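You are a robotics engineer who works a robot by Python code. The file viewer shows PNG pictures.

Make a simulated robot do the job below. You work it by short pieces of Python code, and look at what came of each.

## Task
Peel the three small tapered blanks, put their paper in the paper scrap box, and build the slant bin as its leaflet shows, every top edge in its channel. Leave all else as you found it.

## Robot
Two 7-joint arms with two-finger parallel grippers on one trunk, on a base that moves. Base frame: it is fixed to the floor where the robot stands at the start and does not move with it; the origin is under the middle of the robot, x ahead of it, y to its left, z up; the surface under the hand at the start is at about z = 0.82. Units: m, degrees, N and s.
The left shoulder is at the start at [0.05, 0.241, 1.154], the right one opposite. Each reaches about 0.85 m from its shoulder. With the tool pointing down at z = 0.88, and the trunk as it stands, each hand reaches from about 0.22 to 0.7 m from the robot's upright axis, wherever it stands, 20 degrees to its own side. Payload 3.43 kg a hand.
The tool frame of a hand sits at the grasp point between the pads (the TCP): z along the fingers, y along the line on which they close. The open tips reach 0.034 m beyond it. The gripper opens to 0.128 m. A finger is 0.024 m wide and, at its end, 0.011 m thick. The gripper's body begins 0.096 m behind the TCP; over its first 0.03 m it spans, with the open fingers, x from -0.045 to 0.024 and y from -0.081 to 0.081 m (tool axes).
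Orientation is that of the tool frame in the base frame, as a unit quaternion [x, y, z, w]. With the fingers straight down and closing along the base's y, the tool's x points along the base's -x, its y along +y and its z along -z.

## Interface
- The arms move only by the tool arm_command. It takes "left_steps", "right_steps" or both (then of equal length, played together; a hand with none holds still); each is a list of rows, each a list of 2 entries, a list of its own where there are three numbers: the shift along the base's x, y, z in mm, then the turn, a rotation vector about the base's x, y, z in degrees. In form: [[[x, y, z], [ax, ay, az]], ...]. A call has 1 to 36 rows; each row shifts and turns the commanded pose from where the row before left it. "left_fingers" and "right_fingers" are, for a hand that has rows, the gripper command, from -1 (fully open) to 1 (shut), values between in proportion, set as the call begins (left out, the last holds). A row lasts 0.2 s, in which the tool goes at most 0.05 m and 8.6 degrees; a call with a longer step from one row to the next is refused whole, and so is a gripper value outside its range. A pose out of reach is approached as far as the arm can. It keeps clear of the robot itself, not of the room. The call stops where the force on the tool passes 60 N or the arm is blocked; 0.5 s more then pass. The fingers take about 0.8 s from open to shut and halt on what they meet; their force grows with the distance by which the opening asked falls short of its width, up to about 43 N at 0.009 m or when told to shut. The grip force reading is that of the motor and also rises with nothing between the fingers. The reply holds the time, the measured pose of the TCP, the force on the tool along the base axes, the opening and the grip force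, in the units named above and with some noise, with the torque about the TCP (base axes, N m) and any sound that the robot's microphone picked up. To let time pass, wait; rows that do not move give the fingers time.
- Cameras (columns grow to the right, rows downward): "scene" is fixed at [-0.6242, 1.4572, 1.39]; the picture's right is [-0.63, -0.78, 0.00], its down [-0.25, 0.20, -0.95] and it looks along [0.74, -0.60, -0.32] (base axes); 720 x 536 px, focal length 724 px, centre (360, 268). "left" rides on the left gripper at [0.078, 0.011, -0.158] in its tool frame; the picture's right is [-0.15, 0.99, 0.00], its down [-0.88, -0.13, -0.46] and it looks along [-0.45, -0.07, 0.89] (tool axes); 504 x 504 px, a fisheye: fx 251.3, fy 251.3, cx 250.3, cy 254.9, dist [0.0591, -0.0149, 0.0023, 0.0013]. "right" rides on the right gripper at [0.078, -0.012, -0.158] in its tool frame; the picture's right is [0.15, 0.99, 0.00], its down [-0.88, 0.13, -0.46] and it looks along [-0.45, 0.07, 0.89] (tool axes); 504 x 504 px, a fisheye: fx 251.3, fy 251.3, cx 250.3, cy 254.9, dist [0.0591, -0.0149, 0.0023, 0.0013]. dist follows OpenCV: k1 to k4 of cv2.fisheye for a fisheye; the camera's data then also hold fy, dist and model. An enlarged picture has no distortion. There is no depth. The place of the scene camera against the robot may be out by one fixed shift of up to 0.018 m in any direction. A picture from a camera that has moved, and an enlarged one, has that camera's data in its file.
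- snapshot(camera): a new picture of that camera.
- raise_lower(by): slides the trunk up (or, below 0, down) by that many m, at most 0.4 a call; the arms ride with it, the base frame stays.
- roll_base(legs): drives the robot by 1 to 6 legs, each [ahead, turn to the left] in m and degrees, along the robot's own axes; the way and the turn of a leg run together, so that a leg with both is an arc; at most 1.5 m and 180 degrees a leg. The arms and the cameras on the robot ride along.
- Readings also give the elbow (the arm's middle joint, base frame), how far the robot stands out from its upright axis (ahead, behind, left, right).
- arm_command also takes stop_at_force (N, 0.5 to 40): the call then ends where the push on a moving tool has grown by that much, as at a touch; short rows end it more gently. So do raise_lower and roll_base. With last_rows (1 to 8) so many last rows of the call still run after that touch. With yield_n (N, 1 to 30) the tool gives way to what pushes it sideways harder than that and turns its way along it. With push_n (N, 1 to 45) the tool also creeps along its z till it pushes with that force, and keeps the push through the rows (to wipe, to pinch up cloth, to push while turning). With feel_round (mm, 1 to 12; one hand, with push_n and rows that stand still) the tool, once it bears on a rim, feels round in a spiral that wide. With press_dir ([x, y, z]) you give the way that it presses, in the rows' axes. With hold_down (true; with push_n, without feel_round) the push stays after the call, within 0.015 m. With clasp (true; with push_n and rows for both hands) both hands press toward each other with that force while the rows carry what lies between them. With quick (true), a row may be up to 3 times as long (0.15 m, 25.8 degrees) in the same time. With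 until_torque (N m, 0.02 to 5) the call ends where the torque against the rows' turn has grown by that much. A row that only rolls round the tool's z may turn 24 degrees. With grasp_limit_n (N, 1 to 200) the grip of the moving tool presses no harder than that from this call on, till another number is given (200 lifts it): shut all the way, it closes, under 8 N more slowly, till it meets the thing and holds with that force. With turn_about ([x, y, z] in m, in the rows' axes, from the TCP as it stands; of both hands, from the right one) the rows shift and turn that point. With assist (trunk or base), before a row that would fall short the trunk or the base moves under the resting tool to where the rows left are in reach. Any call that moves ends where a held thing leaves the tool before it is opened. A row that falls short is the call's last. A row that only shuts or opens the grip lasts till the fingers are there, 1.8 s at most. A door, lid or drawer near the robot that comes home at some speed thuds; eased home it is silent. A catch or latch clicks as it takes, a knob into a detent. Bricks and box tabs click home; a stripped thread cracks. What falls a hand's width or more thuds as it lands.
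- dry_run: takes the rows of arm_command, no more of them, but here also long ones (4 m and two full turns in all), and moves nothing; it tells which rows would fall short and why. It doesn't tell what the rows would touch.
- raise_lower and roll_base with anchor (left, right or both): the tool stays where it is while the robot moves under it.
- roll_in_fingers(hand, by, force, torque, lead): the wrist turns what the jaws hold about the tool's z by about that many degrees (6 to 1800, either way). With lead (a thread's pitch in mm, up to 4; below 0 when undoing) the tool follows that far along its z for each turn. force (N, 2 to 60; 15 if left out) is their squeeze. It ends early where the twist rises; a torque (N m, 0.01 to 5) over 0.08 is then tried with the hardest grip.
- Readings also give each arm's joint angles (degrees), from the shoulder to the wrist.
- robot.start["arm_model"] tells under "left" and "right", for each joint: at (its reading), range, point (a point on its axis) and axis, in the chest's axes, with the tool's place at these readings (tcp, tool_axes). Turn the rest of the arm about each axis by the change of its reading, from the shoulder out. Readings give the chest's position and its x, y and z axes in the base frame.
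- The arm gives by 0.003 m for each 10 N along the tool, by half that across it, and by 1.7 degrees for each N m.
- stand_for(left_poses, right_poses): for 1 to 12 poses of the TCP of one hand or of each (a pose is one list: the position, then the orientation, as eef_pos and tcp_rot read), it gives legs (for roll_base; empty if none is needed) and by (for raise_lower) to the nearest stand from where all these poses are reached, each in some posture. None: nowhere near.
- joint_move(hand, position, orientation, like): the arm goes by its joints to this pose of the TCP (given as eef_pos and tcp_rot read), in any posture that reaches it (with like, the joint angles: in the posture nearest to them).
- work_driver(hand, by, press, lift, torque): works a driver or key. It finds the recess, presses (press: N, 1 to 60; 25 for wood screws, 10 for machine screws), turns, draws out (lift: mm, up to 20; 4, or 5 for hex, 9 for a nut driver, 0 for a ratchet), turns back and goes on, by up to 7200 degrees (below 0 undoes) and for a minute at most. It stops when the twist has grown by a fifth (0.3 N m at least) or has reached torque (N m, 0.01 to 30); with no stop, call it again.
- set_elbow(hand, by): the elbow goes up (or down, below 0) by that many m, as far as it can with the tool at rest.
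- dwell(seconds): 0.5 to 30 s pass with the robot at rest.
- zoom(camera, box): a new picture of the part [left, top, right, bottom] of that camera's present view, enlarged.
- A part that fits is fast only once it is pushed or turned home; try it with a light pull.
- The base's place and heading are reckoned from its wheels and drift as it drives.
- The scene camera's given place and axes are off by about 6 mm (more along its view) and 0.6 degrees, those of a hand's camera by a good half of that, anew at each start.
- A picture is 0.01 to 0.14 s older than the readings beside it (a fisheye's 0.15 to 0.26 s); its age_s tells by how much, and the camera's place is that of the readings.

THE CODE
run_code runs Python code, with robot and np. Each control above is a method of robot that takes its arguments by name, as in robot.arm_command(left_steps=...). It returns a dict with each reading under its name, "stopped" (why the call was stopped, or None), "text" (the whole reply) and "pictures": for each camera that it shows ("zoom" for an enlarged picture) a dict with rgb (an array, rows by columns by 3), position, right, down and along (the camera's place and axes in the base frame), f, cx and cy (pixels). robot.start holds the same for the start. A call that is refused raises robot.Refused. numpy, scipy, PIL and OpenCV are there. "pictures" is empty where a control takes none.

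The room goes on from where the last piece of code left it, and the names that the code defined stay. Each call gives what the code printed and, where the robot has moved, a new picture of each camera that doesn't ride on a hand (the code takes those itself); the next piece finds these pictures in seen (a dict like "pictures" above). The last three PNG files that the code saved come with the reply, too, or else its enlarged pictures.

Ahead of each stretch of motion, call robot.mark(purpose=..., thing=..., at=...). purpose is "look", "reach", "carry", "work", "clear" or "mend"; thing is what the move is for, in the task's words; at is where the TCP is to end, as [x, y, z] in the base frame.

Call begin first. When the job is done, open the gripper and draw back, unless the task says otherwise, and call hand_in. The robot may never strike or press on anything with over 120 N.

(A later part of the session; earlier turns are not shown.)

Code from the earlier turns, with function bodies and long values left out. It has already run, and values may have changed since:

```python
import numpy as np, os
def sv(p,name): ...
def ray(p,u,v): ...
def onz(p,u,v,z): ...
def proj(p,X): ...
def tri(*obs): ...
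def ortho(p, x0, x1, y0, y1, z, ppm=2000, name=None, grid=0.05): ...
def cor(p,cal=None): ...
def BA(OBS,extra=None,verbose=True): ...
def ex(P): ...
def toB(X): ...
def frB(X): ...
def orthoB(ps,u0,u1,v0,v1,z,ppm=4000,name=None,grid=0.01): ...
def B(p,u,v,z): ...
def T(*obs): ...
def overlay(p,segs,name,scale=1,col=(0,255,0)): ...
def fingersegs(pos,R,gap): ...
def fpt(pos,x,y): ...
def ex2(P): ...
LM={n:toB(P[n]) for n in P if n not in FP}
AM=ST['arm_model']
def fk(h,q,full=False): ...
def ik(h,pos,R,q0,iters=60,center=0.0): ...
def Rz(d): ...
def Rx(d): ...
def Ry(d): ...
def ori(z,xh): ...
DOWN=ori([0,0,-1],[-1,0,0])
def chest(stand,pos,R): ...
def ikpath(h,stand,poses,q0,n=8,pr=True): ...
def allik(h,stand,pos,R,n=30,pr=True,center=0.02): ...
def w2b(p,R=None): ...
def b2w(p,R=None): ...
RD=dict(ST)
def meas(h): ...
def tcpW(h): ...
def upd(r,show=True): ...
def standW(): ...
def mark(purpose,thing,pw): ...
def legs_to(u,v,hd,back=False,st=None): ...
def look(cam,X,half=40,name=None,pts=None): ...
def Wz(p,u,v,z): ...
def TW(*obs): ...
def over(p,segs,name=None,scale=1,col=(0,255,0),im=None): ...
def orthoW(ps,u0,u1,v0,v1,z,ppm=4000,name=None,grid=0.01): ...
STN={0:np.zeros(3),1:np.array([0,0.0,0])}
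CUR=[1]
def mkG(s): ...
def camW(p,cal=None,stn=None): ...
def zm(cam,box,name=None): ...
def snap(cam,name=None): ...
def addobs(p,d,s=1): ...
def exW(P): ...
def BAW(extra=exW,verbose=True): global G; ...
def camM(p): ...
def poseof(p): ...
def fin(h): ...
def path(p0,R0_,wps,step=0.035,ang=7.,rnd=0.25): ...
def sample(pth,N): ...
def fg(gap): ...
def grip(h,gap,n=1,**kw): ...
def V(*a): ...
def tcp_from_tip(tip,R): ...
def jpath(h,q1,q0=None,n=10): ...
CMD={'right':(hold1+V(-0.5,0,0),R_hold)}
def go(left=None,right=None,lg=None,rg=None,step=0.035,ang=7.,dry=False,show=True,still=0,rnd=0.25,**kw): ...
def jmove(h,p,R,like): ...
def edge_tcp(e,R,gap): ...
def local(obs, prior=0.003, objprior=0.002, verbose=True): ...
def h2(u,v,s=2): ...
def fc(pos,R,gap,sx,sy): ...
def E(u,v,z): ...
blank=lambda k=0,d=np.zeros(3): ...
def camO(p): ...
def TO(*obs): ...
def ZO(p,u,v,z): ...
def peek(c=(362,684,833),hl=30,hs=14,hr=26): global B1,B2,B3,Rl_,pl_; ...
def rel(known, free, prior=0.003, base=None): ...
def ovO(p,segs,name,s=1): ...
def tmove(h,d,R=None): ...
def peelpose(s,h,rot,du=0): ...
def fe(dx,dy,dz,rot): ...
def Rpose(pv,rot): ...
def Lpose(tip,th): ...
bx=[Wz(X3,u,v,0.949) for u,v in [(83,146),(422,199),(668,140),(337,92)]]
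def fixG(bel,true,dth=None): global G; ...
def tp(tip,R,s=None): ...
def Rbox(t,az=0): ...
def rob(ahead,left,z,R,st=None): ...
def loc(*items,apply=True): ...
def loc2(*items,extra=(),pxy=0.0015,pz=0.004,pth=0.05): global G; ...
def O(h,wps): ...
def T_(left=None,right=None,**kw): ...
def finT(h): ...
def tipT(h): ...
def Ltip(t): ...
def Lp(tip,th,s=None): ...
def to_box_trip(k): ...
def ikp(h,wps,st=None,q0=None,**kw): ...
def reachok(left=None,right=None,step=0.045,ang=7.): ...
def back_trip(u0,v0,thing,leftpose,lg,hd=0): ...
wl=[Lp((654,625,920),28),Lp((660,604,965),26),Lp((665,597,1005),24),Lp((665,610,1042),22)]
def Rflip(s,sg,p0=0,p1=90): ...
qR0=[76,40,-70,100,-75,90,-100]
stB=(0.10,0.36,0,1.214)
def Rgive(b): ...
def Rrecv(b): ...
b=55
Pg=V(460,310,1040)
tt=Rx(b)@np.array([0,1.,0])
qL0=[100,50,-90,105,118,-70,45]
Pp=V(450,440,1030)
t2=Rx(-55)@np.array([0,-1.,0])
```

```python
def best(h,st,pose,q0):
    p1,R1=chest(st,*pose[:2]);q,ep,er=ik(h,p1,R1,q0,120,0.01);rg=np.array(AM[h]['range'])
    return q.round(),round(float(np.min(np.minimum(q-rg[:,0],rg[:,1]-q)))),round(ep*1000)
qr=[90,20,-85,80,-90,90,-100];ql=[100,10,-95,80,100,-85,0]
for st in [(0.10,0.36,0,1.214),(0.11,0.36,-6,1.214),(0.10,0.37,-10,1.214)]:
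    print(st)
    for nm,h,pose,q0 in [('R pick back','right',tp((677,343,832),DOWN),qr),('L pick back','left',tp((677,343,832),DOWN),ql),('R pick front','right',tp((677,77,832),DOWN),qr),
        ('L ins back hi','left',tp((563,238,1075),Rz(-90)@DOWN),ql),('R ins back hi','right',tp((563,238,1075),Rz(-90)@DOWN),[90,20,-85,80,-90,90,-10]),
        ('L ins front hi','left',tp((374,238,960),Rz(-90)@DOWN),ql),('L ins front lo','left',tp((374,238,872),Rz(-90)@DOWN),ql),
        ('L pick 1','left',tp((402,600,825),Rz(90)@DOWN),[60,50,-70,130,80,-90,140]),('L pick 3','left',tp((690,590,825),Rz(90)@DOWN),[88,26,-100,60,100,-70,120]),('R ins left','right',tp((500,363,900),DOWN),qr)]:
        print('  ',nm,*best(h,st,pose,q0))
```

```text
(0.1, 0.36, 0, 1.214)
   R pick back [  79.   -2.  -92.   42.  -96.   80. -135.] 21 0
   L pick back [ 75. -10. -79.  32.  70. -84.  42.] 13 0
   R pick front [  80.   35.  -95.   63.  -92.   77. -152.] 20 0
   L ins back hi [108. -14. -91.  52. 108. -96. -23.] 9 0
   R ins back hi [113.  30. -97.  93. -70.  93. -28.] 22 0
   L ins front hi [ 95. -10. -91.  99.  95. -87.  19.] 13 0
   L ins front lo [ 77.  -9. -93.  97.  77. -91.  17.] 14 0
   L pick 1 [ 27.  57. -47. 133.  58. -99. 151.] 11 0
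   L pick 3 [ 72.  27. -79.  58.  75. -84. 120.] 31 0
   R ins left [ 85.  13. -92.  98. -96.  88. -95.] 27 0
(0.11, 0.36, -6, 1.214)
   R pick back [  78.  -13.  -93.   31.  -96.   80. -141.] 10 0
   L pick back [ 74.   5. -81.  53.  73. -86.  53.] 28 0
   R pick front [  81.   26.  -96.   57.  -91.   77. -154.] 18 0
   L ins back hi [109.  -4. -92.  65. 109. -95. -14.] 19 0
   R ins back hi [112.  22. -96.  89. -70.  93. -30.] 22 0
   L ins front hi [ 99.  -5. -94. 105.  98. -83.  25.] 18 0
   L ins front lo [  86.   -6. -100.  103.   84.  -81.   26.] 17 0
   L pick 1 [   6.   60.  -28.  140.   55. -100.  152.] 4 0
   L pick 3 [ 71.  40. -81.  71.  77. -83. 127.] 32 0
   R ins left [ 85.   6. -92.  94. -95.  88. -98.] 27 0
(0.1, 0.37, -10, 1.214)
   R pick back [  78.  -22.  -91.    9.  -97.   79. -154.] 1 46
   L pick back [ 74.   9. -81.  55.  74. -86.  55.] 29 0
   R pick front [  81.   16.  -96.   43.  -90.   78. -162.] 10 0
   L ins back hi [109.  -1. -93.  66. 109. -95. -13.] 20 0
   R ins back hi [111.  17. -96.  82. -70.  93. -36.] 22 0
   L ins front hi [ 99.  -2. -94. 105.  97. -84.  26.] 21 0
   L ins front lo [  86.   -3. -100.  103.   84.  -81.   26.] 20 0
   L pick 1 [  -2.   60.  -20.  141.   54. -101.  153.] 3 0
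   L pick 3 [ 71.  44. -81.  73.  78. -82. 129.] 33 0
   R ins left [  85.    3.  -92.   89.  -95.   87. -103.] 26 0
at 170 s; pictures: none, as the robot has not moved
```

```python
pR1,RR1=CMD['right'];tR_=rob(0.42,-0.12,1.09,DOWN)
mark('clear','third tapered blank',tR_[0])
grip('right',0.116)
tl=tipT('left')*1000
wr=[(pR1+V(-1,-2,35),RR1,0.02),(pR1+V(-40,-10,150),RR1),tR_];wl=[Lp((tl[0]-15,tl[1]+60,tl[2]+30),20),rob(0.41,0.17,1.18,Rx(-15)@DOWN)]
assert reachok(left=wl,right=wr,step=0.04)
go(right=wr,left=wl,step=0.04,ang=8)
L=legs_to(0.035,-0.185,0)[:2];print(L)
mark('carry','paper to the scrap box',V(170,-590,1180))
upd(robot.roll_base(legs=L));CMD.clear()
n=max(STN)+1;STN[n]=STN[CUR[0]].copy();CUR[0]=n;print(standW())
OFF={'left':np.zeros(3),'right':np.zeros(3),'scene':np.zeros(3)}
Lv=snap('left');orthoW([Lv],0.25,0.85,-1.0,-0.15,0.83,ppm=1100,name='a.png',grid=0.05)
Rv=snap('right','c.png')
```

```text
t 171.1 stopped: None
  * left_mean force [-0.11, -0.15, 0.11]
  * right_mean force [0.06, -0.29, -0.05]
  * right joints allow a turn about the tool's z of [260.0, -80.0]
  left W [ 668.1678  619.9313 1076.3   ] z [ 0.001 -0.375 -0.927] F [ 0.1165 -0.4318 -1.    ] gap 0.0012 gf 42.7 q [99.3, 17.2, -91.1, 64.7, 111.6, -78.5, 49.1] elb [0.46 0.93 1.27]
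  right W [691.2278 555.0507 858.4   ] z [-0.104  0.631 -0.769] F [0.0596 0.294  0.6   ] gap 0.1163 gf 0.1 q [68.3, 9.3, -71.7, 29.6, -72.4, 76.2, -91.5] elb [0.43 0.34 1.11]
every row is in reach
t 175.2 stopped: None
  * left joints allow a turn about the tool's z of [240.0, -120.0]
  * right joints allow a turn about the tool's z of [310.0, -60.0]
  left W [ 516.917   780.7153 1180.6   ] z [-0.013 -0.262 -0.965] F [ 0.1179  0.0781 -0.1   ] gap 0.0012 gf 43.2 q [115.6, 49.6, -86.6, 103.7, 120.4, -94.8, 59.9] elb [0.36 1.08 1.31]
  right W [ 515.0236  486.7217 1091.7   ] z [ 0.002  0.002 -1.   ] F [ 0.4503 -0.2954 -1.    ] gap 0.1163 gf 0.1 q [99.0, 33.8, -80.1, 105.3, -78.7, 102.1, -106.8] elb [0.4  0.21 1.26]
   left fin [ 516.2  779.8 1179.3] err [ 2.   1.6 -0.7] [-0.14  0.32 -0.01]
   right fin [ 513.9  485.5 1089.7] err [-0.9 -2.5 -0.3] [ 0.12  0.01 -0.1 ]
[[0.0, -92.66365856403503], [0.8091766576251112, 0.0]]
t 184.0 stopped: None
  left W [ 196.3528 -610.2182 1180.7   ] z [-0.258  0.013 -0.966] F [-0.3125  0.4715  0.3   ] gap 0.0012 gf 42.9 q [115.6, 49.7, -86.5, 103.9, 120.2, -94.8, 60.1] elb [ 0.49 -0.46  1.31]
  right W [ -97.8781 -601.9503 1092.3   ] z [ 0.003 -0.    -1.   ] F [-0.1577 -0.2741  0.4   ] gap 0.1163 gf 0.1 q [98.9, 33.7, -80.1, 105.3, -78.7, 102.1, -106.7] elb [-0.37 -0.49  1.26]
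(np.float64(0.047636550418740334), np.float64(-0.19301841911535778), np.float64(-93.1687327077986), 1.2156)
at 184 s; pictures: scene, a.png, c.png
```

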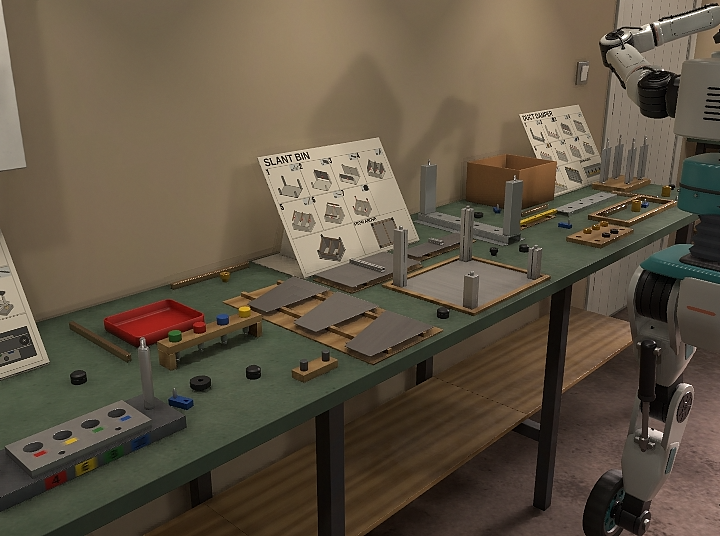

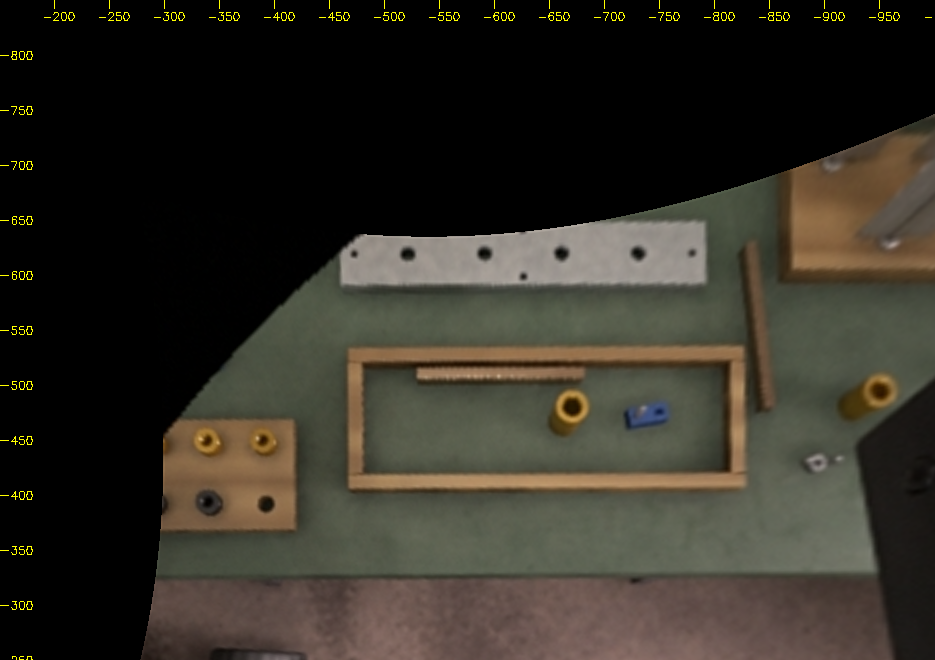

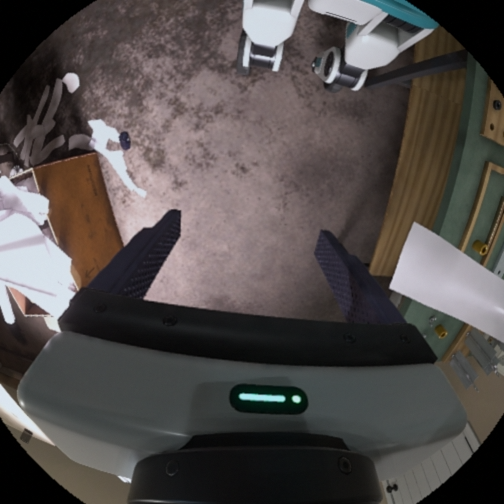

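```python
fixG(V(404,-467,0),V(404,-468,0),-0.007)
wb=[tp((570,-610,1135),Rbox(42,-45)),tp((812,-475,1140),Rbox(50,-30))]
wb2=[tp((830,-470,1075),Rbox(46,-30),0.03),tp((845,-475,990),Rbox(40,-28),0.03),tp((820,-490,918),Rbox(33,-25),0.03)]
assert reachok(left=wb+wb2)
mark('carry','paper to the scrap box',wb2[-1][0])
go(left=wb,step=0.045,still=1)
Lv=snap('left');over(Lv,[bx+[bx[0]]],'a.png',2)
X3=zm('scene',[440,70,640,220],'b.png')
```

```text
fix -0.4 [ 0. -1.] res [0.]
every row is in reach
t 188.2 stopped: None
  * left joints allow a turn about the tool's z of [130.0, -240.0]
  left W [ 787.8288 -461.455  1161.6   ] z [ 0.661 -0.387 -0.643] F [-0.6283 -0.0723  0.    ] gap 0.0012 gf 42.8 q [121.5, 124.0, -83.1, 111.3, 49.8, -88.6, -53.8] elb [ 0.56 -0.14  1.14]
  right W [ -98.9906 -599.8047 1092.9   ] z [ 0.003 -0.    -1.   ] F [ 0.685 -0.144  1.3  ] gap 0.1163 gf 0.0 q [99.1, 33.7, -79.9, 105.1, -78.5, 102.3, -106.7] elb [-0.37 -0.48  1.26]
   left fin [ 788.6 -460.6 1159.6] err [-0.8  1.4 -2.3] [ 0.02 -0.18 -0.18]
at 189 s; pictures: scene, a.png, b.png
```

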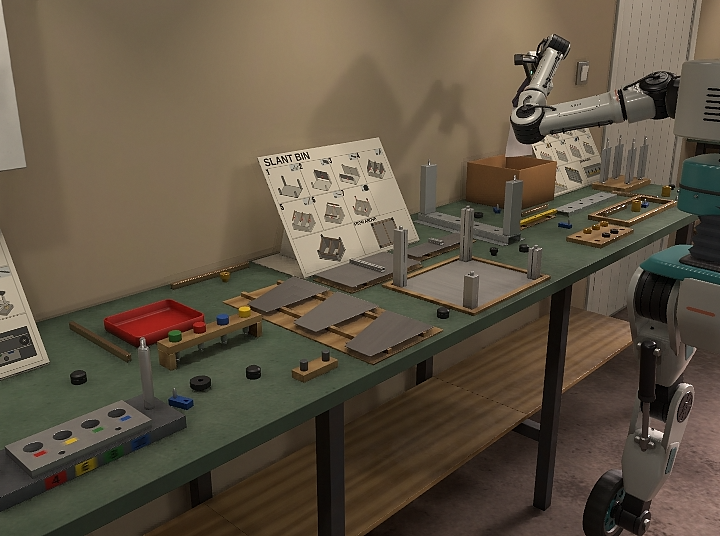

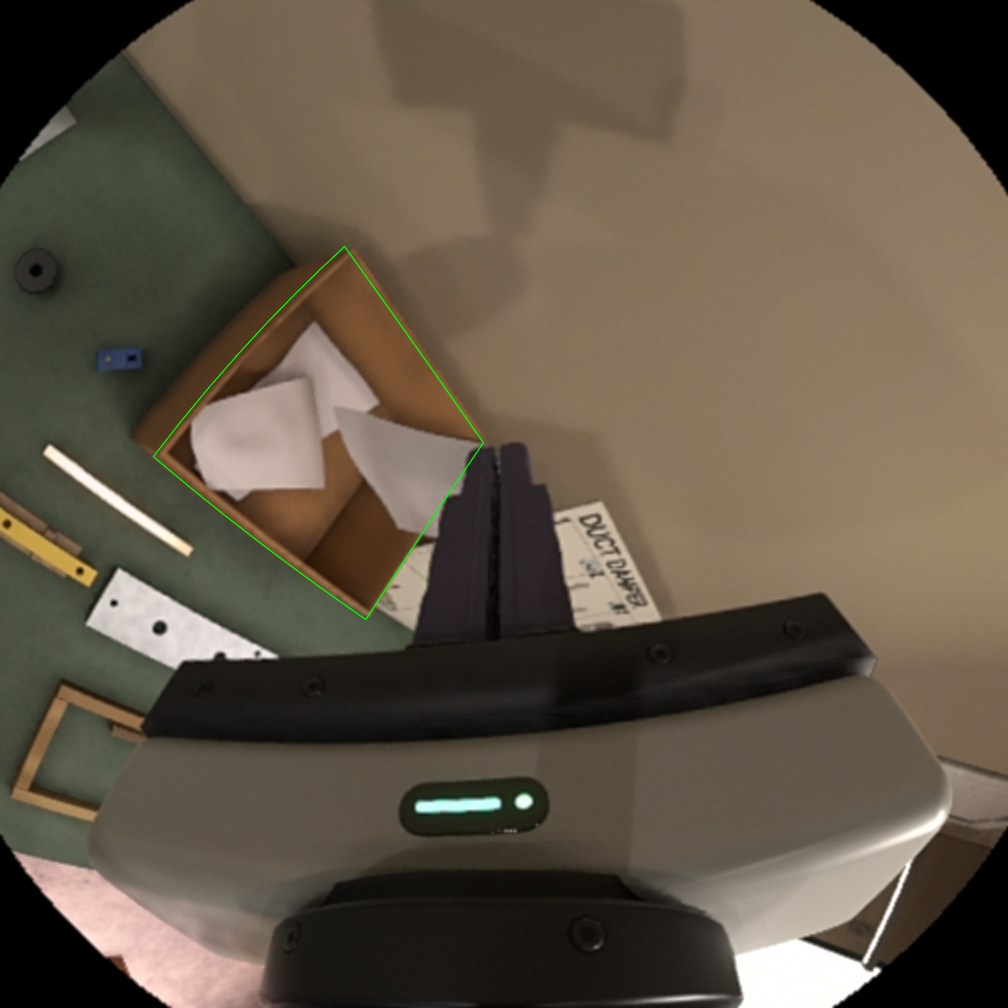

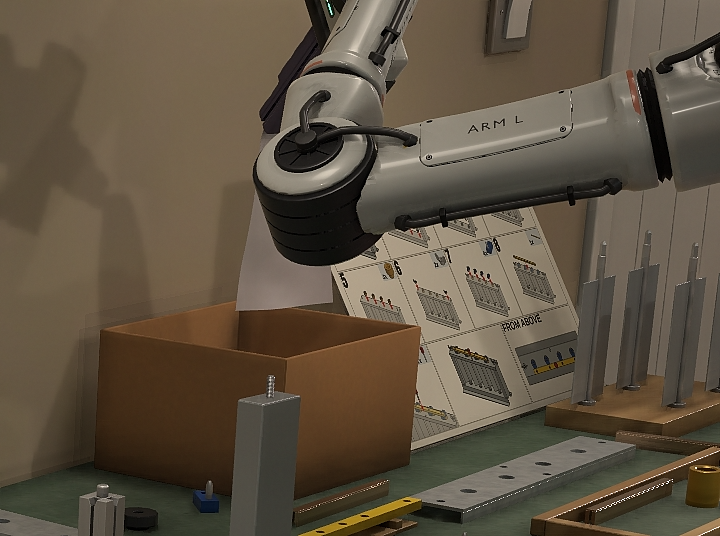

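```python
c1=TW((X3,236,311),(Lv,*h2(334,407)))[0];c2=TW((X3,333,302),(Lv,*h2(399,527)))[0];print(c1*1000,c2*1000)
assert c2[1]>-0.615 and min(c1[0],c2[0])>0.75
wb2=[tp((835,-466,1075),Rbox(46,-30),0.03),tp((855,-468,990),Rbox(40,-28),0.03),tp((830,-490,920),Rbox(33,-25),0.03)]
go(left=wb2,step=0.03)
mark('clear','paper in the scrap box',V(780,-460,1060))
go(left=[tp((830,-490,930),Rbox(33,-25),0.005),tp((800,-480,1035),Rbox(42,-30))],lg=0.024,step=0.03,still=1)
Lv=snap('left');over(Lv,[bx+[bx[0]]],'a.png',2)
X3=zm('scene',[455,140,565,222],'b.png')
```

```text
[ 837.4161 -476.2209  969.3528] [ 805.8204 -586.4023  966.9691]
t 190.9 stopped: None
  * left joints allow a turn about the tool's z of [140.0, -240.0]
  left W [ 813.746  -480.5951  949.    ] z [ 0.497 -0.232 -0.836] F [-0.0156  0.412   0.1   ] gap 0.0012 gf 43.0 q [125.2, 122.1, -116.0, 93.0, 49.2, -71.4, -44.3] elb [ 0.57 -0.16  1.12]
  right W [ -98.97   -599.7069 1092.5   ] z [ 0.003 -0.    -1.   ] F [0.  0.  0.1] gap 0.1163 gf 0.0 q [98.8, 33.8, -80.1, 105.4, -78.8, 102.0, -106.7] elb [-0.37 -0.48  1.26]
   left fin [ 815.2 -481.4  947.2] err [ 2.   0.7 -1.3] [-0.16 -0.25  0.12]
t 193.0 stopped: None
  * left joints allow a turn about the tool's z of [140.0, -240.0]
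  left W [ 779.0144 -470.3318 1061.    ] z [ 0.583 -0.331 -0.742] F [-0.3914  0.0823 -0.9   ] gap 0.0245 gf 0.0 q [123.0, 127.8, -98.2, 110.4, 48.2, -82.4, -49.1] elb [ 0.55 -0.13  1.12]
  right W [ -98.97   -599.7069 1092.7   ] z [ 0.003 -0.    -1.   ] F [-0.9219 -0.0106  0.7   ] gap 0.1163 gf 0.1 q [98.9, 33.8, -80.1, 105.3, -78.7, 102.1, -106.7] elb [-0.37 -0.48  1.26]
   left fin [ 781.1 -468.5 1060.3] err [0.8 0.1 0.1] [-0.03 -0.27  0.24]
at 193 s; pictures: scene, a.png, b.png
```

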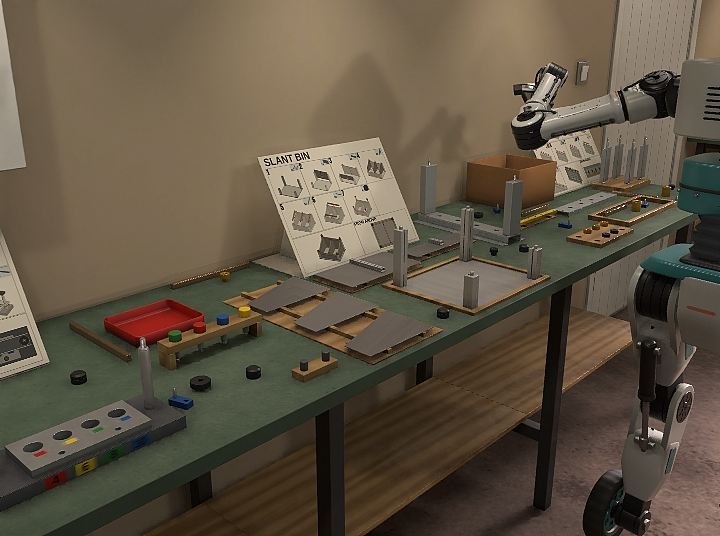

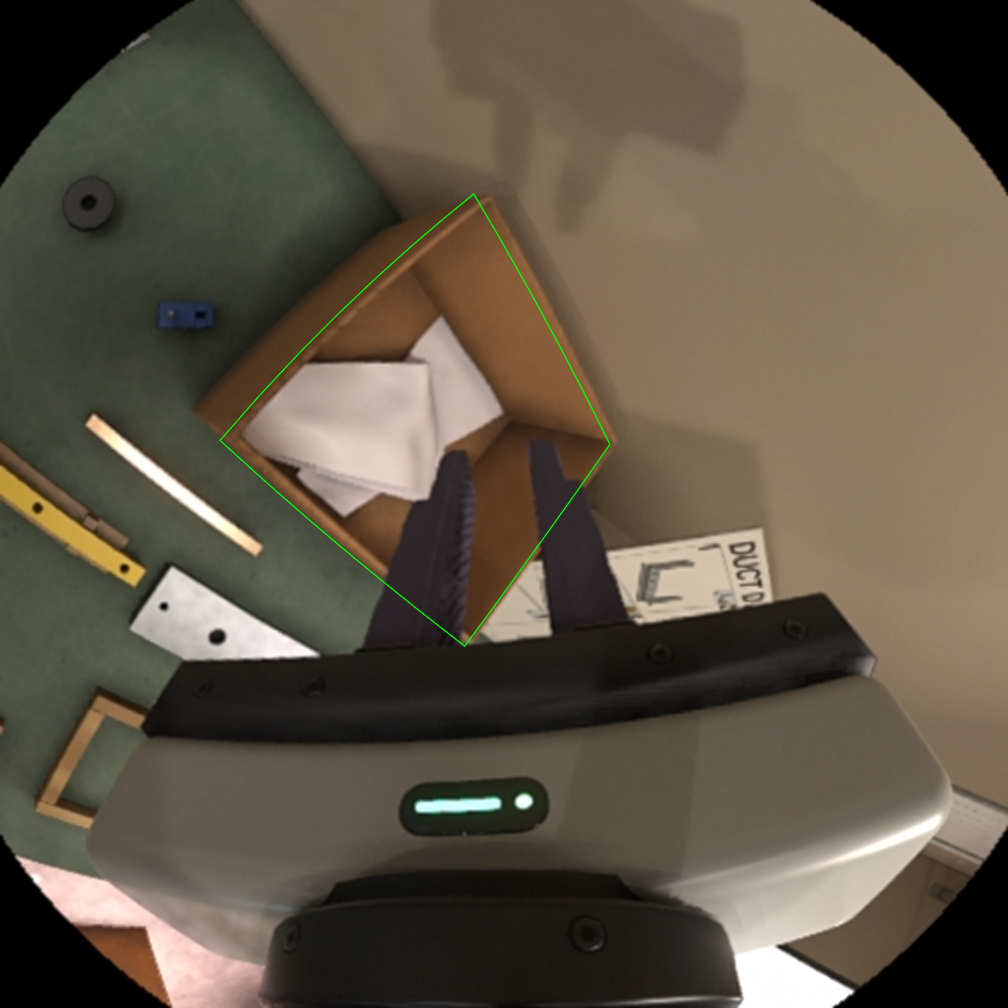

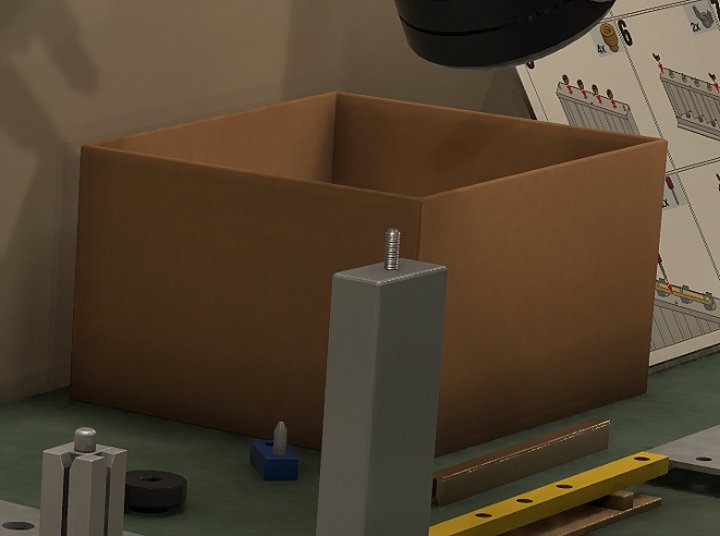

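```python
back_trip(0.105,0.36,'back wall',rob(0.38,0.17,1.12,Rx(-35)@DOWN),0.020,hd=-3)
post=['FL_o','FL_r','FL_b','FR_o','FR_l','FR_i','FR_b','BL_f','BL_o','BL_i','studFL','studFR','studBL','frFL','frFR']
A1=look('left',[LM[n] for n in post],70);over(A1,[LM[n] for n in post],'a.png',2)
A3=look('right',[LM[n] for n in post]+[V(740,343,832)],70);over(A3,[LM[n] for n in post],'c.png',2);
```

```text
left [ 105.   96.  -84.  123.   77. -100.  -25.] err 0.000 elbow [ 0.6  -0.26  1.21] wrist [ 0.47 -0.51  1.31]
left [112.  68. -96. 118. 126. -72.  48.] err 0.000 elbow [ 0.56 -0.4   1.26] wrist [ 0.33 -0.59  1.31]
every row is in reach
t 196.9 stopped: None
  * left joints allow a turn about the tool's z of [220.0, -130.0]
  left W [ 194.1004 -583.6446 1119.4   ] z [-0.569  0.034 -0.822] F [ 1.0148 -0.5198 -0.6   ] gap 0.0202 gf 0.1 q [117.1, 67.2, -101.9, 117.2, 128.0, -70.5, 47.4] elb [ 0.55 -0.4   1.27]
  right W [ -98.8722 -599.7274 1092.7   ] z [ 0.003 -0.    -1.   ] F [-0.4893  0.1028 -0.6   ] gap 0.1163 gf 0.0 q [99.3, 33.6, -79.8, 105.0, -78.3, 102.4, -106.8] elb [-0.37 -0.48  1.26]
   left fin [ 193.5 -582.4 1118.4] err [-2.  -0.6 -1.6] [-0.04 -0.37 -0.01]
[[0.0, -2.1743913455766233], [-0.554707426861089, 0.0], [0.0, 92.74419450996686]]
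t 204.4 stopped: None
  left W [ 500.7368  511.6029 1119.    ] z [-0.038 -0.569 -0.821] F [-0.7929 -0.8552  0.    ] gap 0.0202 gf 0.1 q [117.1, 67.4, -101.8, 117.2, 128.0, -70.5, 47.2] elb [0.32 0.88 1.27]
  right W [ 513.3745  217.3108 1092.    ] z [ 0.001  0.004 -1.   ] F [-0.4687  0.2007  0.4   ] gap 0.1163 gf 0.1 q [99.2, 33.6, -79.8, 105.1, -78.3, 102.5, -106.6] elb [ 0.39 -0.05  1.26]
(np.float64(0.10650533901296777), np.float64(0.36914568519408897), np.float64(-4.369803164390166), 1.2109)
at 204 s; pictures: scene, a.png, c.png
```

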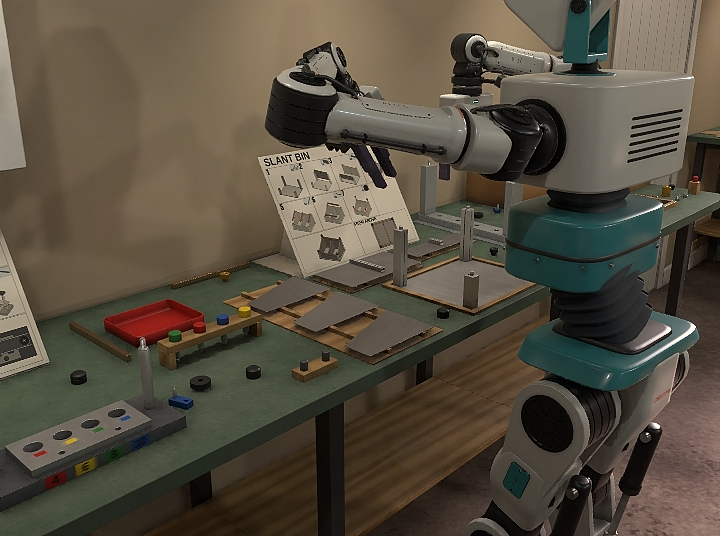

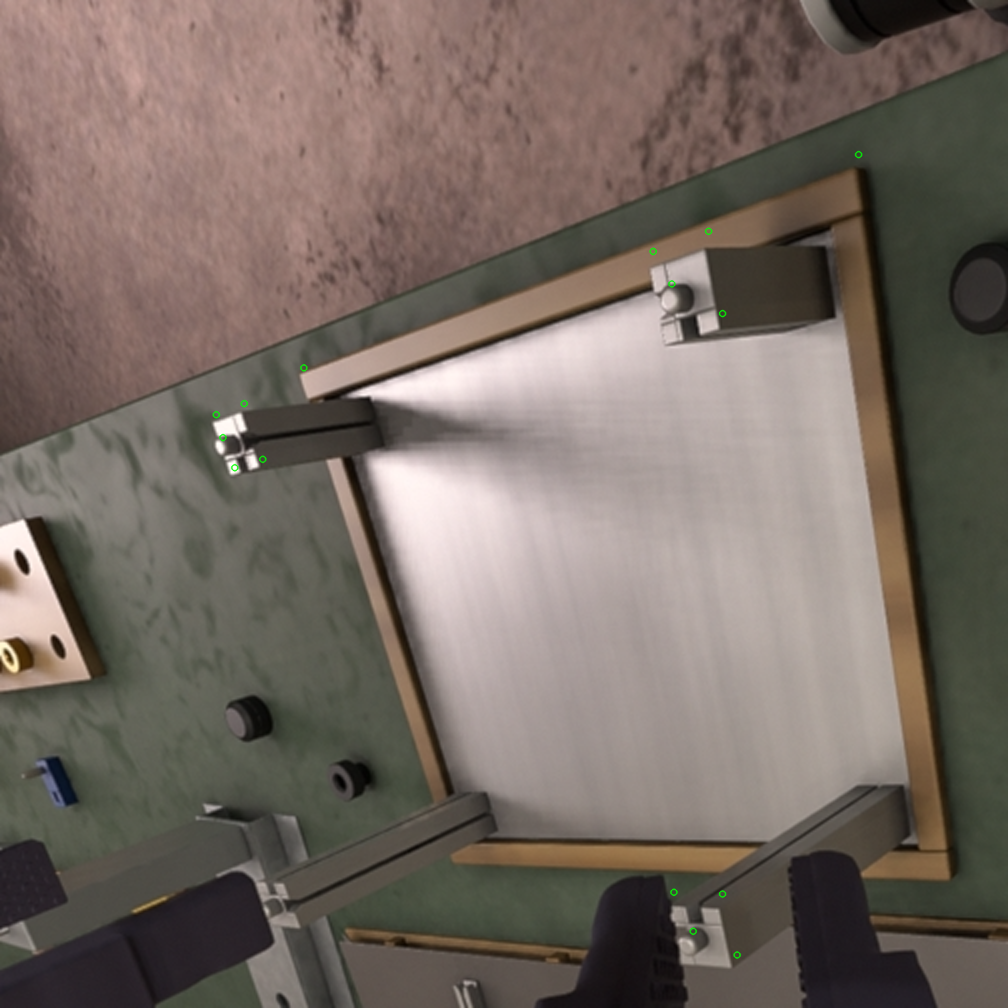

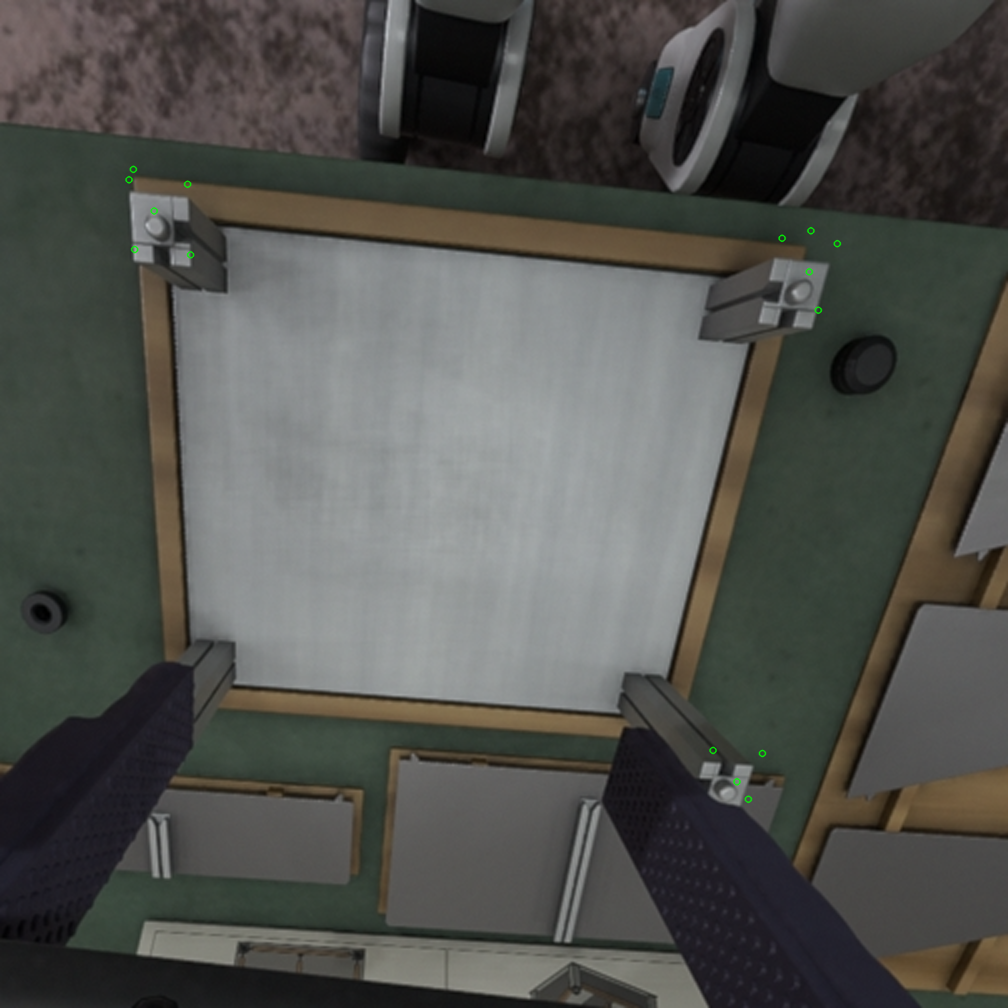

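```python
CU,CV=468.3,237.6
for nm,su,sv_,zt_ in (('FL',-1,1,892.4),('FR',-1,-1,892.4),('BL',1,1,952.3),('BR',1,-1,952.3)):
    c=np.array([CU+95*su,CV+125*sv_]);LM['c'+nm]=V(*c,zt_);LM['stud'+nm]=V(*c,zt_+7.6)
    # o: outer corner, i: inner corner, w: on the wall side (outer in u, inner in v), s: on the panel side (inner in u, outer in v)
    for k,(a,b) in dict(o=(1,1),i=(-1,-1),w=(1,-1),s=(-1,1)).items():
        LM[nm+k]=V(c[0]+11*su*a,c[1]+11*sv_*b,zt_);LM[nm+k+'0']=V(c[0]+11*su*a,c[1]+11*sv_*b,822.3)
def postsegs(): 
    s=[]
    for nm in ('FL','FR','BL','BR'):
        s.append([LM[nm+k] for k in 'owiso']);s.append([LM['stud'+nm]])
        for k in 'iws': s.append([LM[nm+k+'0']])
    return s
oL=dict(FLo=(706,248),FLw=(651,268),FLs=(719,329),FLi=(665,346),FRo=(213,421),FRw=(242,412),FRs=(233,474),FRi=(260,467),FRi0=(382,445),FRw0=(370,398),BLs=(717,908),BLo=(732,967),BLi=(672,905),BRi0=(486,793),BLs0=(903,785))
oR=dict(FRo=(130,193),FRw=(188,197),FRs=(136,261),FRi=(191,266),FRi0=(226,293),FLo=(828,263),FLw=(773,258),FLs=(811,329),FLi=(758,323),FLi0=(698,339),BLs=(752,766),BLi=(703,762),BLo=(739,807),BLi0=(625,674),BRi0=(235,642))
loc2((A1,oL,2),(A3,oR,2));print(standW())
Z1=look('right',[V(616,225,832),V(740,462,832),V(616,462,832),V(740,225,832)],30);Z2=look('right',[V(646,-42,832),V(708,197,832),V(646,197,832)],30)
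def orthoO(p,*a,**k):
    q=dict(p);M=camM(p);g=mkG(STN[p['st']]);q['position']=p['position']+g['R']@OFF[p['cam']];return orthoW(q,*a,**k)
orthoO(Z1,0.60,0.76,0.21,0.48,0.8318,ppm=3500,name='a.png',grid=0.01)
orthoO(Z2,0.62,0.73,-0.06,0.21,0.8318,ppm=3500,name='b.png',grid=0.01)
Z3=look('scene',[V(630,343,840),V(740,343,840)],16,'c.png')
```

```text
fix 0.44 [-5.4889 -0.9868] res [0.]
res [0.1 0.3 0.5 0.3 0.3 0.6 0.6 0.2 1.4 1.3 0.4 0.7 1.7 0.8 0.3 0.3 0.5 1.1 0.9 0.9 0.4 0.5 0.4 0.1 0.1 0.4 0.2 1.2 1.2 0.6] OFF [ 0.8  0.7 -0.8] [-0.8 -0.7  2.4]
(np.float64(0.10101647977983674), np.float64(0.36815891405690715), np.float64(-3.9255232517989413), 1.2109)
at 204 s; pictures: a.png, b.png, c.png
```

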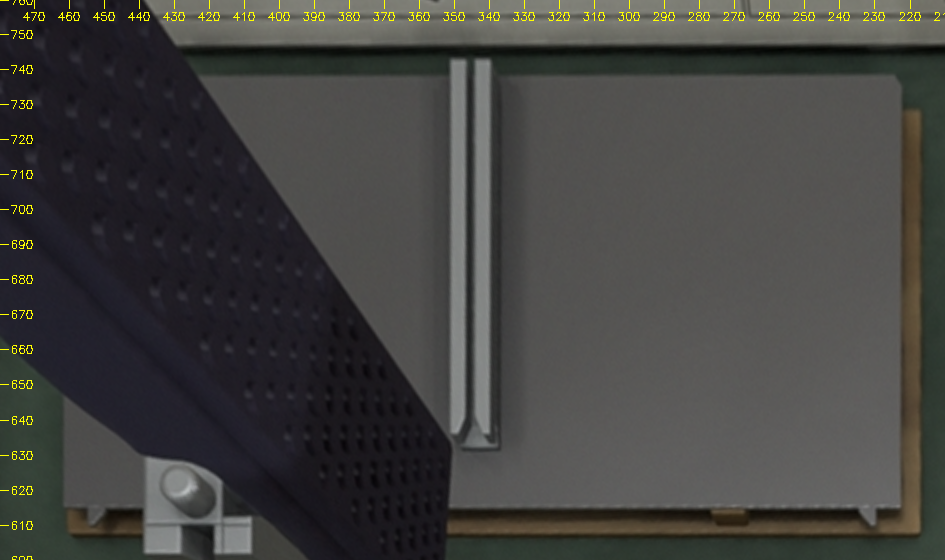

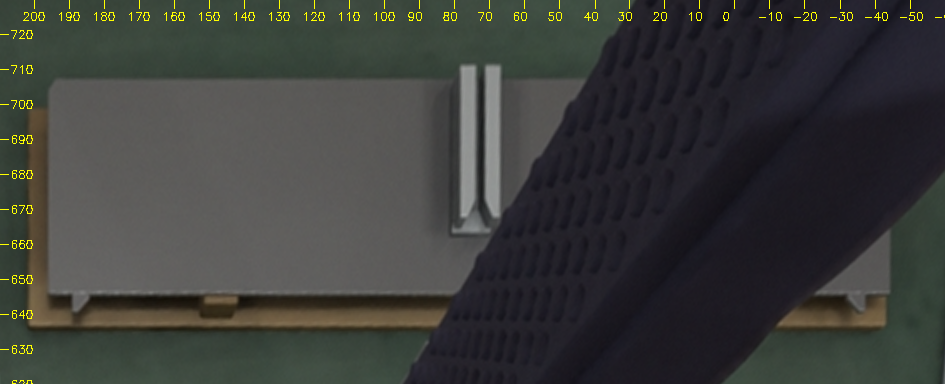

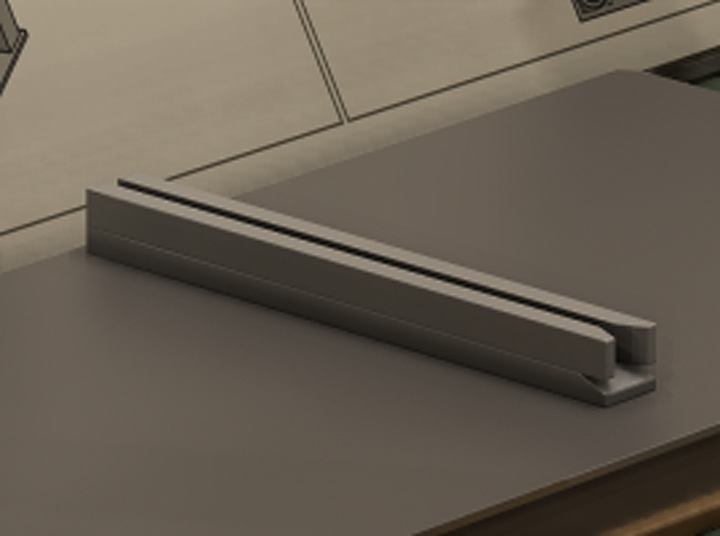

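```python
print(standW()); print(OFF)
print(LM)
pS=snap('scene','a.png'); pR=snap('right','b.png'); pL=snap('left','c.png')
```

```text
(np.float64(0.10101647977983674), np.float64(0.36815891405690715), np.float64(-3.9255232517989413), 1.2109)
{'left': array([ 0.0008,  0.0007, -0.0008]), 'right': array([-0.0008, -0.0007,  0.0024]), 'scene': array([0., 0., 0.])}
{'studFL': array([0.3733, 0.3626, 0.9   ]), 'studFR': array([0.3733, 0.1126, 0.9   ]), 'studBL': array([0.5633, 0.3626, 0.9599]), 'FL_o': array([0.3629, 0.3733, 0.8924]), 'FL_r': array([0.3628, 0.3514, 0.8924]), 'FL_b': array([0.3846, 0.3729, 0.8923]), 'FR_o': array([0.363 , 0.1023, 0.8926]), 'FR_l': array([0.3628, 0.124 , 0.8925]), 'FR_i': array([0.3845, 0.1238, 0.8925]), 'FR_b': array([0.3843, 0.1024, 0.8926]), 'FR_l0': array([0.3627, 0.1239, 0.8225]), 'FR_i0': array([0.3846, 0.1238, 0.8224]), 'BL_f': array([0.5517, 0.373 , 0.9524]), 'BL_o': array([0.5739, 0.3732, 0.9521]), 'BL_i': array([0.552 , 0.3516, 0.9519]), 'BL_i0': array([0.552 , 0.3515, 0.8222]), 'BL_f0': array([0.5519, 0.373 , 0.8225]), 'frFL': array([0.3457, 0.3901, 0.8255]), 'frFR': array([0.3458, 0.0842, 0.8256]), 'p1a': array([0.3551, 0.6829, 0.8351]), 'p1b': array([0.4127, 0.6831, 0.8325]), 'p1c': array([0.4725, 0.5025, 0.8322]), 'p1d': array([0.3556, 0.5024, 0.8327]), 'p2a': array([0.4976, 0.6832, 0.8349]), 'p2b': array([0.5552, 0.6832, 0.8324]), 'p2c': array([0.6145, 0.503 , 0.8325]), 'p2d': array([0.4984, 0.5027, 0.8327]), 'p3a': array([0.64  , 0.6831, 0.835 ]), 'p3b': array([0.6975, 0.6836, 0.8325]), 'board': array([0.3445, 0.6901, 0.8208]), 'b1a': array([0.3531, 0.6778, 0.8319]), 'ear1': array([0.4246, 0.6695, 0.8314]), 'lf1': array([0.4507, 0.2442, 1.0383]), 'lf2': array([0.4737, 0.2412, 1.0384]), 'lf3': array([0.4681, 0.3721, 1.0378]), 'rf1':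 array([ 0.409 , -0.1637,  0.9708]), 'rf2': array([ 0.4317, -0.1666,  0.9706]), 'rf3': array([ 0.4263, -0.0361,  0.9705]), 'b2a': array([0.4957, 0.678 , 0.8319]), 'b3a': array([0.6382, 0.678 , 0.8319]), 'p3d': array([0.6409, 0.5029, 0.8327]), 'p3c': array([0.757 , 0.5032, 0.8325]), 'boardBL': array([0.7729, 0.6896, 0.8208]), 'cFL': array([0.3733, 0.3626, 0.8924]), 'FLo': array([0.3623, 0.3736, 0.8924]), 'FLo0': array([0.3623, 0.3736, 0.8223]), 'FLi': array([0.3843, 0.3516, 0.8924]), 'FLi0': array([0.3843, 0.3516, 0.8223]), 'FLw': array([0.3623, 0.3516, 0.8924]), 'FLw0': array([0.3623, 0.3516, 0.8223]), 'FLs': array([0.3843, 0.3736, 0.8924]), 'FLs0': array([0.3843, 0.3736, 0.8223]), 'cFR': array([0.3733, 0.1126, 0.8924]), 'FRo': array([0.3623, 0.1016, 0.8924]), 'FRo0': array([0.3623, 0.1016, 0.8223]), 'FRi': array([0.3843, 0.1236, 0.8924]), 'FRi0': array([0.3843, 0.1236, 0.8223]), 'FRw': array([0.3623, 0.1236, 0.8924]), 'FRw0': array([0.3623, 0.1236, 0.8223]), 'FRs': array([0.3843, 0.1016, 0.8924]), 'FRs0': array([0.3843, 0.1016, 0.8223]), 'cBL': array([0.5633, 0.3626, 0.9523]), 'BLo': array([0.5743, 0.3736, 0.9523]), 'BLo0': array([0.5743, 0.3736, 0.8223]), 'BLi': array([0.5523, 0.3516, 0.9523]), 'BLi0': array([0.5523, 0.3516, 0.8223]), 'BLw': array([0.5743, 0.3516, 0.9523]), 'BLw0': array([0.5743, 0.3516, 0.8223]), 'BLs': array([0.5523, 0.3736, 0.9523]), 'BLs0': array([0.5523, 0.3736, 0.8223]), 'cBR': array([0.5633, 0.1126, 0.9523]), 'studBR': array([0.5633, 0.1126, 0.9599]), 'BRo': array([0.5743, 0.1016, 0.9523]), 'BRo0': array([0.5743, 0.1016, 0.8223]), 'BRi': array([0.5523, 0.1236, 0.9523]), 'BRi0': array([0.5523, 0.1236, 0.8223]), 'BRw': array([0.5743, 0.1236, 0.9523]), 'BRw0': array([0.5743, 0.1236, 0.8223]), 'BRs': array([0.5523, 0.1016, 0.9523]), 'BRs0': array([0.5523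, 0.1016, 0.8223])}
at 204 s; pictures: a.png, b.png, c.png
```

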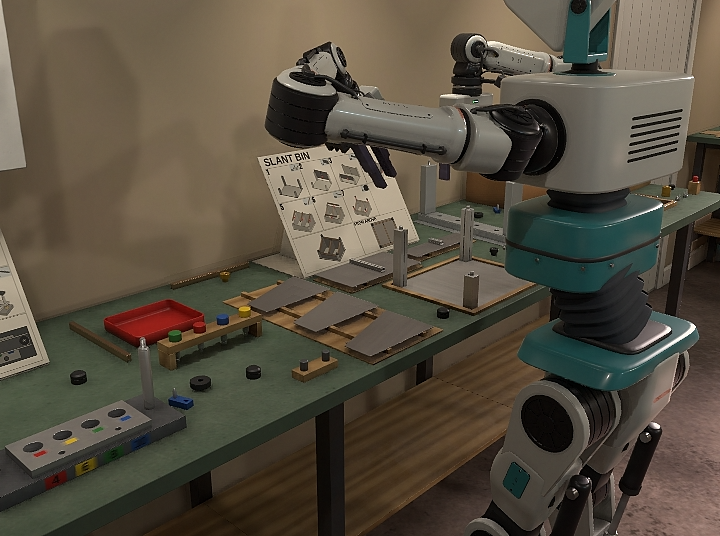

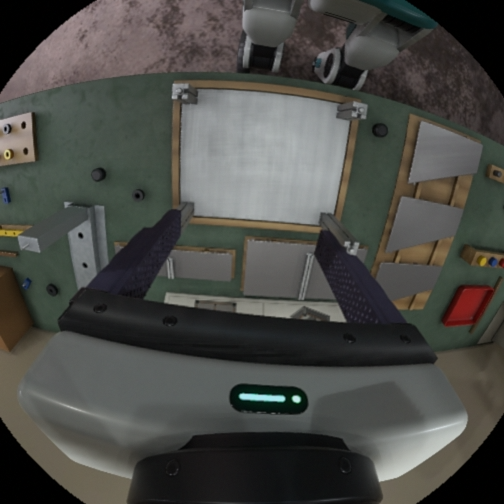

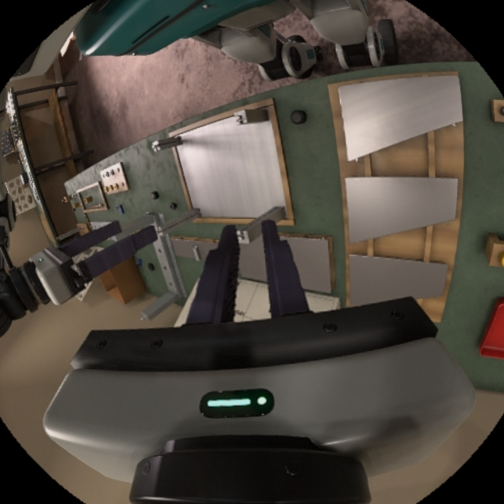

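```python
z1=zm('scene',[255,140,420,280],'a.png')
z2=zm('scene',[300,220,470,310],'b.png')
orthoO(pR,0.58,0.78,-0.08,0.50,0.8319,ppm=2000,name='c.png',grid=0.02)
```

```text
at 204 s; pictures: a.png, b.png, c.png
```

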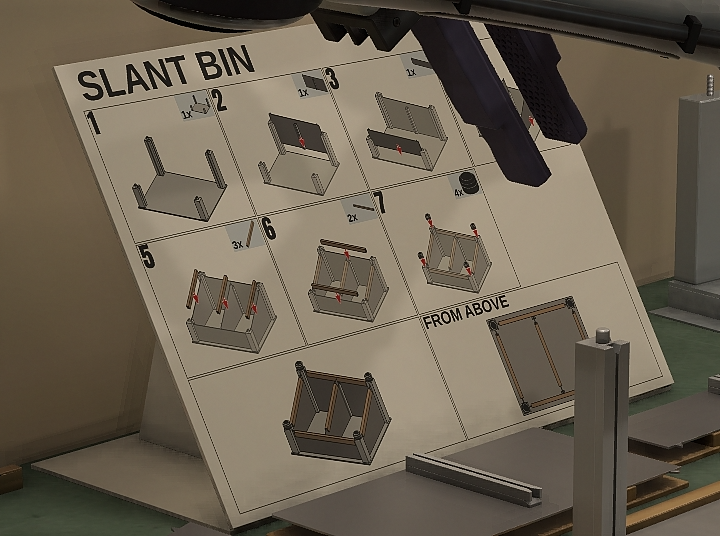

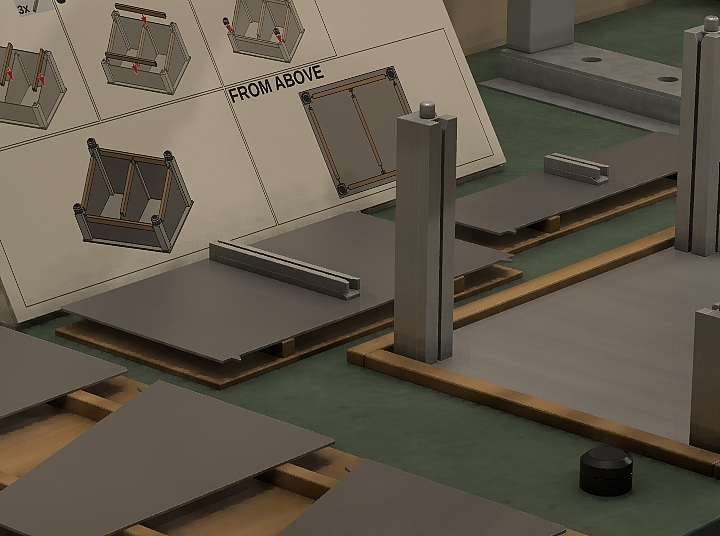

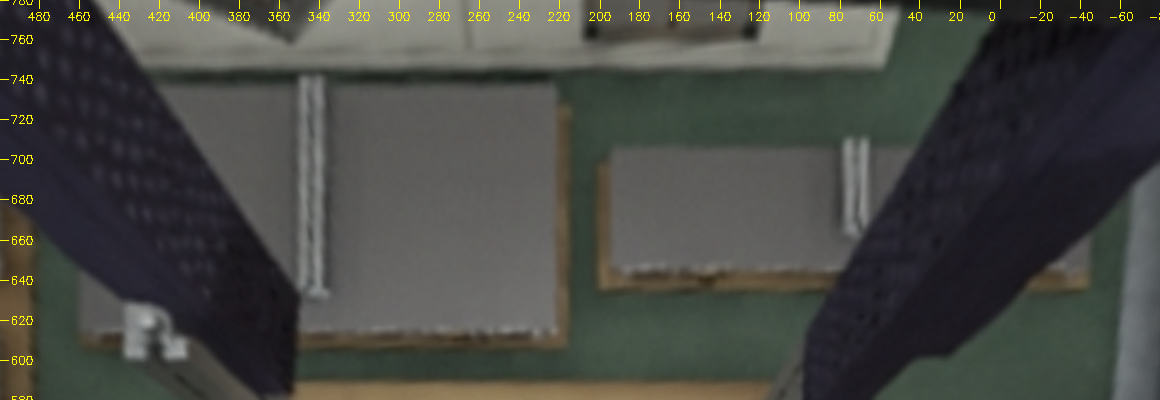

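```python
w=[tp((655,322,1000),DOWN),tp((677,342,920),DOWN),tp((677,342,853),DOWN,0.025)]
print(ikp('right',w))
if reachok(right=O('right',w)):
    mark('reach','back wall',tp((677,342,833.5),DOWN)[0])
    T_(right=w,rg=0.034,still=2,grasp_limit_n=200)
    pR=snap('right')
    a=look('scene',[V(677,342,850)],half=30,name='a.png')
    b=look('right',[V(677,342,838)],half=60,name='b.png')
    pos,R=finT('right');g=RD['right_finger_gap']
    rib=[np.array([V(631,342-5.75,841.9),V(738,342-5.75,841.9),V(738,342+5.75,841.9),V(631,342+5.75,841.9),V(631,342-5.75,841.9)]),
         np.array([V(615,222,831.9),V(738,222,831.9),V(738,461.5,831.9),V(615,461.5,831.9),V(615,222,831.9)])]
    ovO(a,rib+fingersegs(pos,R,g)+postsegs(),'a.png');ovO(b,rib+fingersegs(pos,R,g),'b.png')
    orthoO(pR,0.58,0.78,0.20,0.49,0.8319,ppm=3000,name='c.png',grid=0.02)
```

```text
right [  95.    2.  -86.   55.  -88.   96. -131.] err 0.000 elbow [0.44 0.11 1.24] wrist [0.65 0.32 1.27]
right [  87.   -6.  -87.   41.  -94.   89. -137.] err 0.000 elbow [0.44 0.15 1.19] wrist [0.68 0.34 1.19]
right [  81.   -7.  -90.   37.  -97.   83. -139.] err 0.000 elbow [0.44 0.16 1.16] wrist [0.68 0.34 1.12]
[array([  94.8529,    2.2746,  -86.3694,   54.7729,  -88.2312,   95.9117, -131.1856]), array([  86.7466,   -5.5439,  -87.4607,   41.2039,  -94.2798,   89.4378, -137.2322]), array([  80.517 ,   -7.331 ,  -89.9988,   36.9317,  -96.6509,   83.2206, -139.2723])]
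every row is in reach
t 207.4 stopped: None
  * left_mean force [0.25, -0.24, -0.14]
  * right_mean force [-0.03, 0.41, -0.39]
  * right joints allow a turn about the tool's z of [310.0, -30.0]
  left W [ 494.0929  513.9826 1119.    ] z [-0.033 -0.569 -0.821] F [ 0.2148 -0.4515  0.1   ] gap 0.0202 gf 0.1 q [117.1, 67.4, -101.8, 117.2, 128.0, -70.6, 47.2] elb [0.31 0.88 1.27]
  right W [679.7077 344.0458 886.5   ] z [-0.    -0.002 -1.   ] F [0.3535 0.2346 0.3   ] gap 0.0347 gf 0.1 q [81.1, -8.2, -92.0, 35.1, -94.6, 82.5, -140.5] elb [0.44 0.17 1.16]
   right fin [679.  342.  883.5] err [ 1.2 -0.8 -1. ] [-0.2   0.2   0.21]
at 207 s; pictures: scene, a.png, b.png, c.png
```

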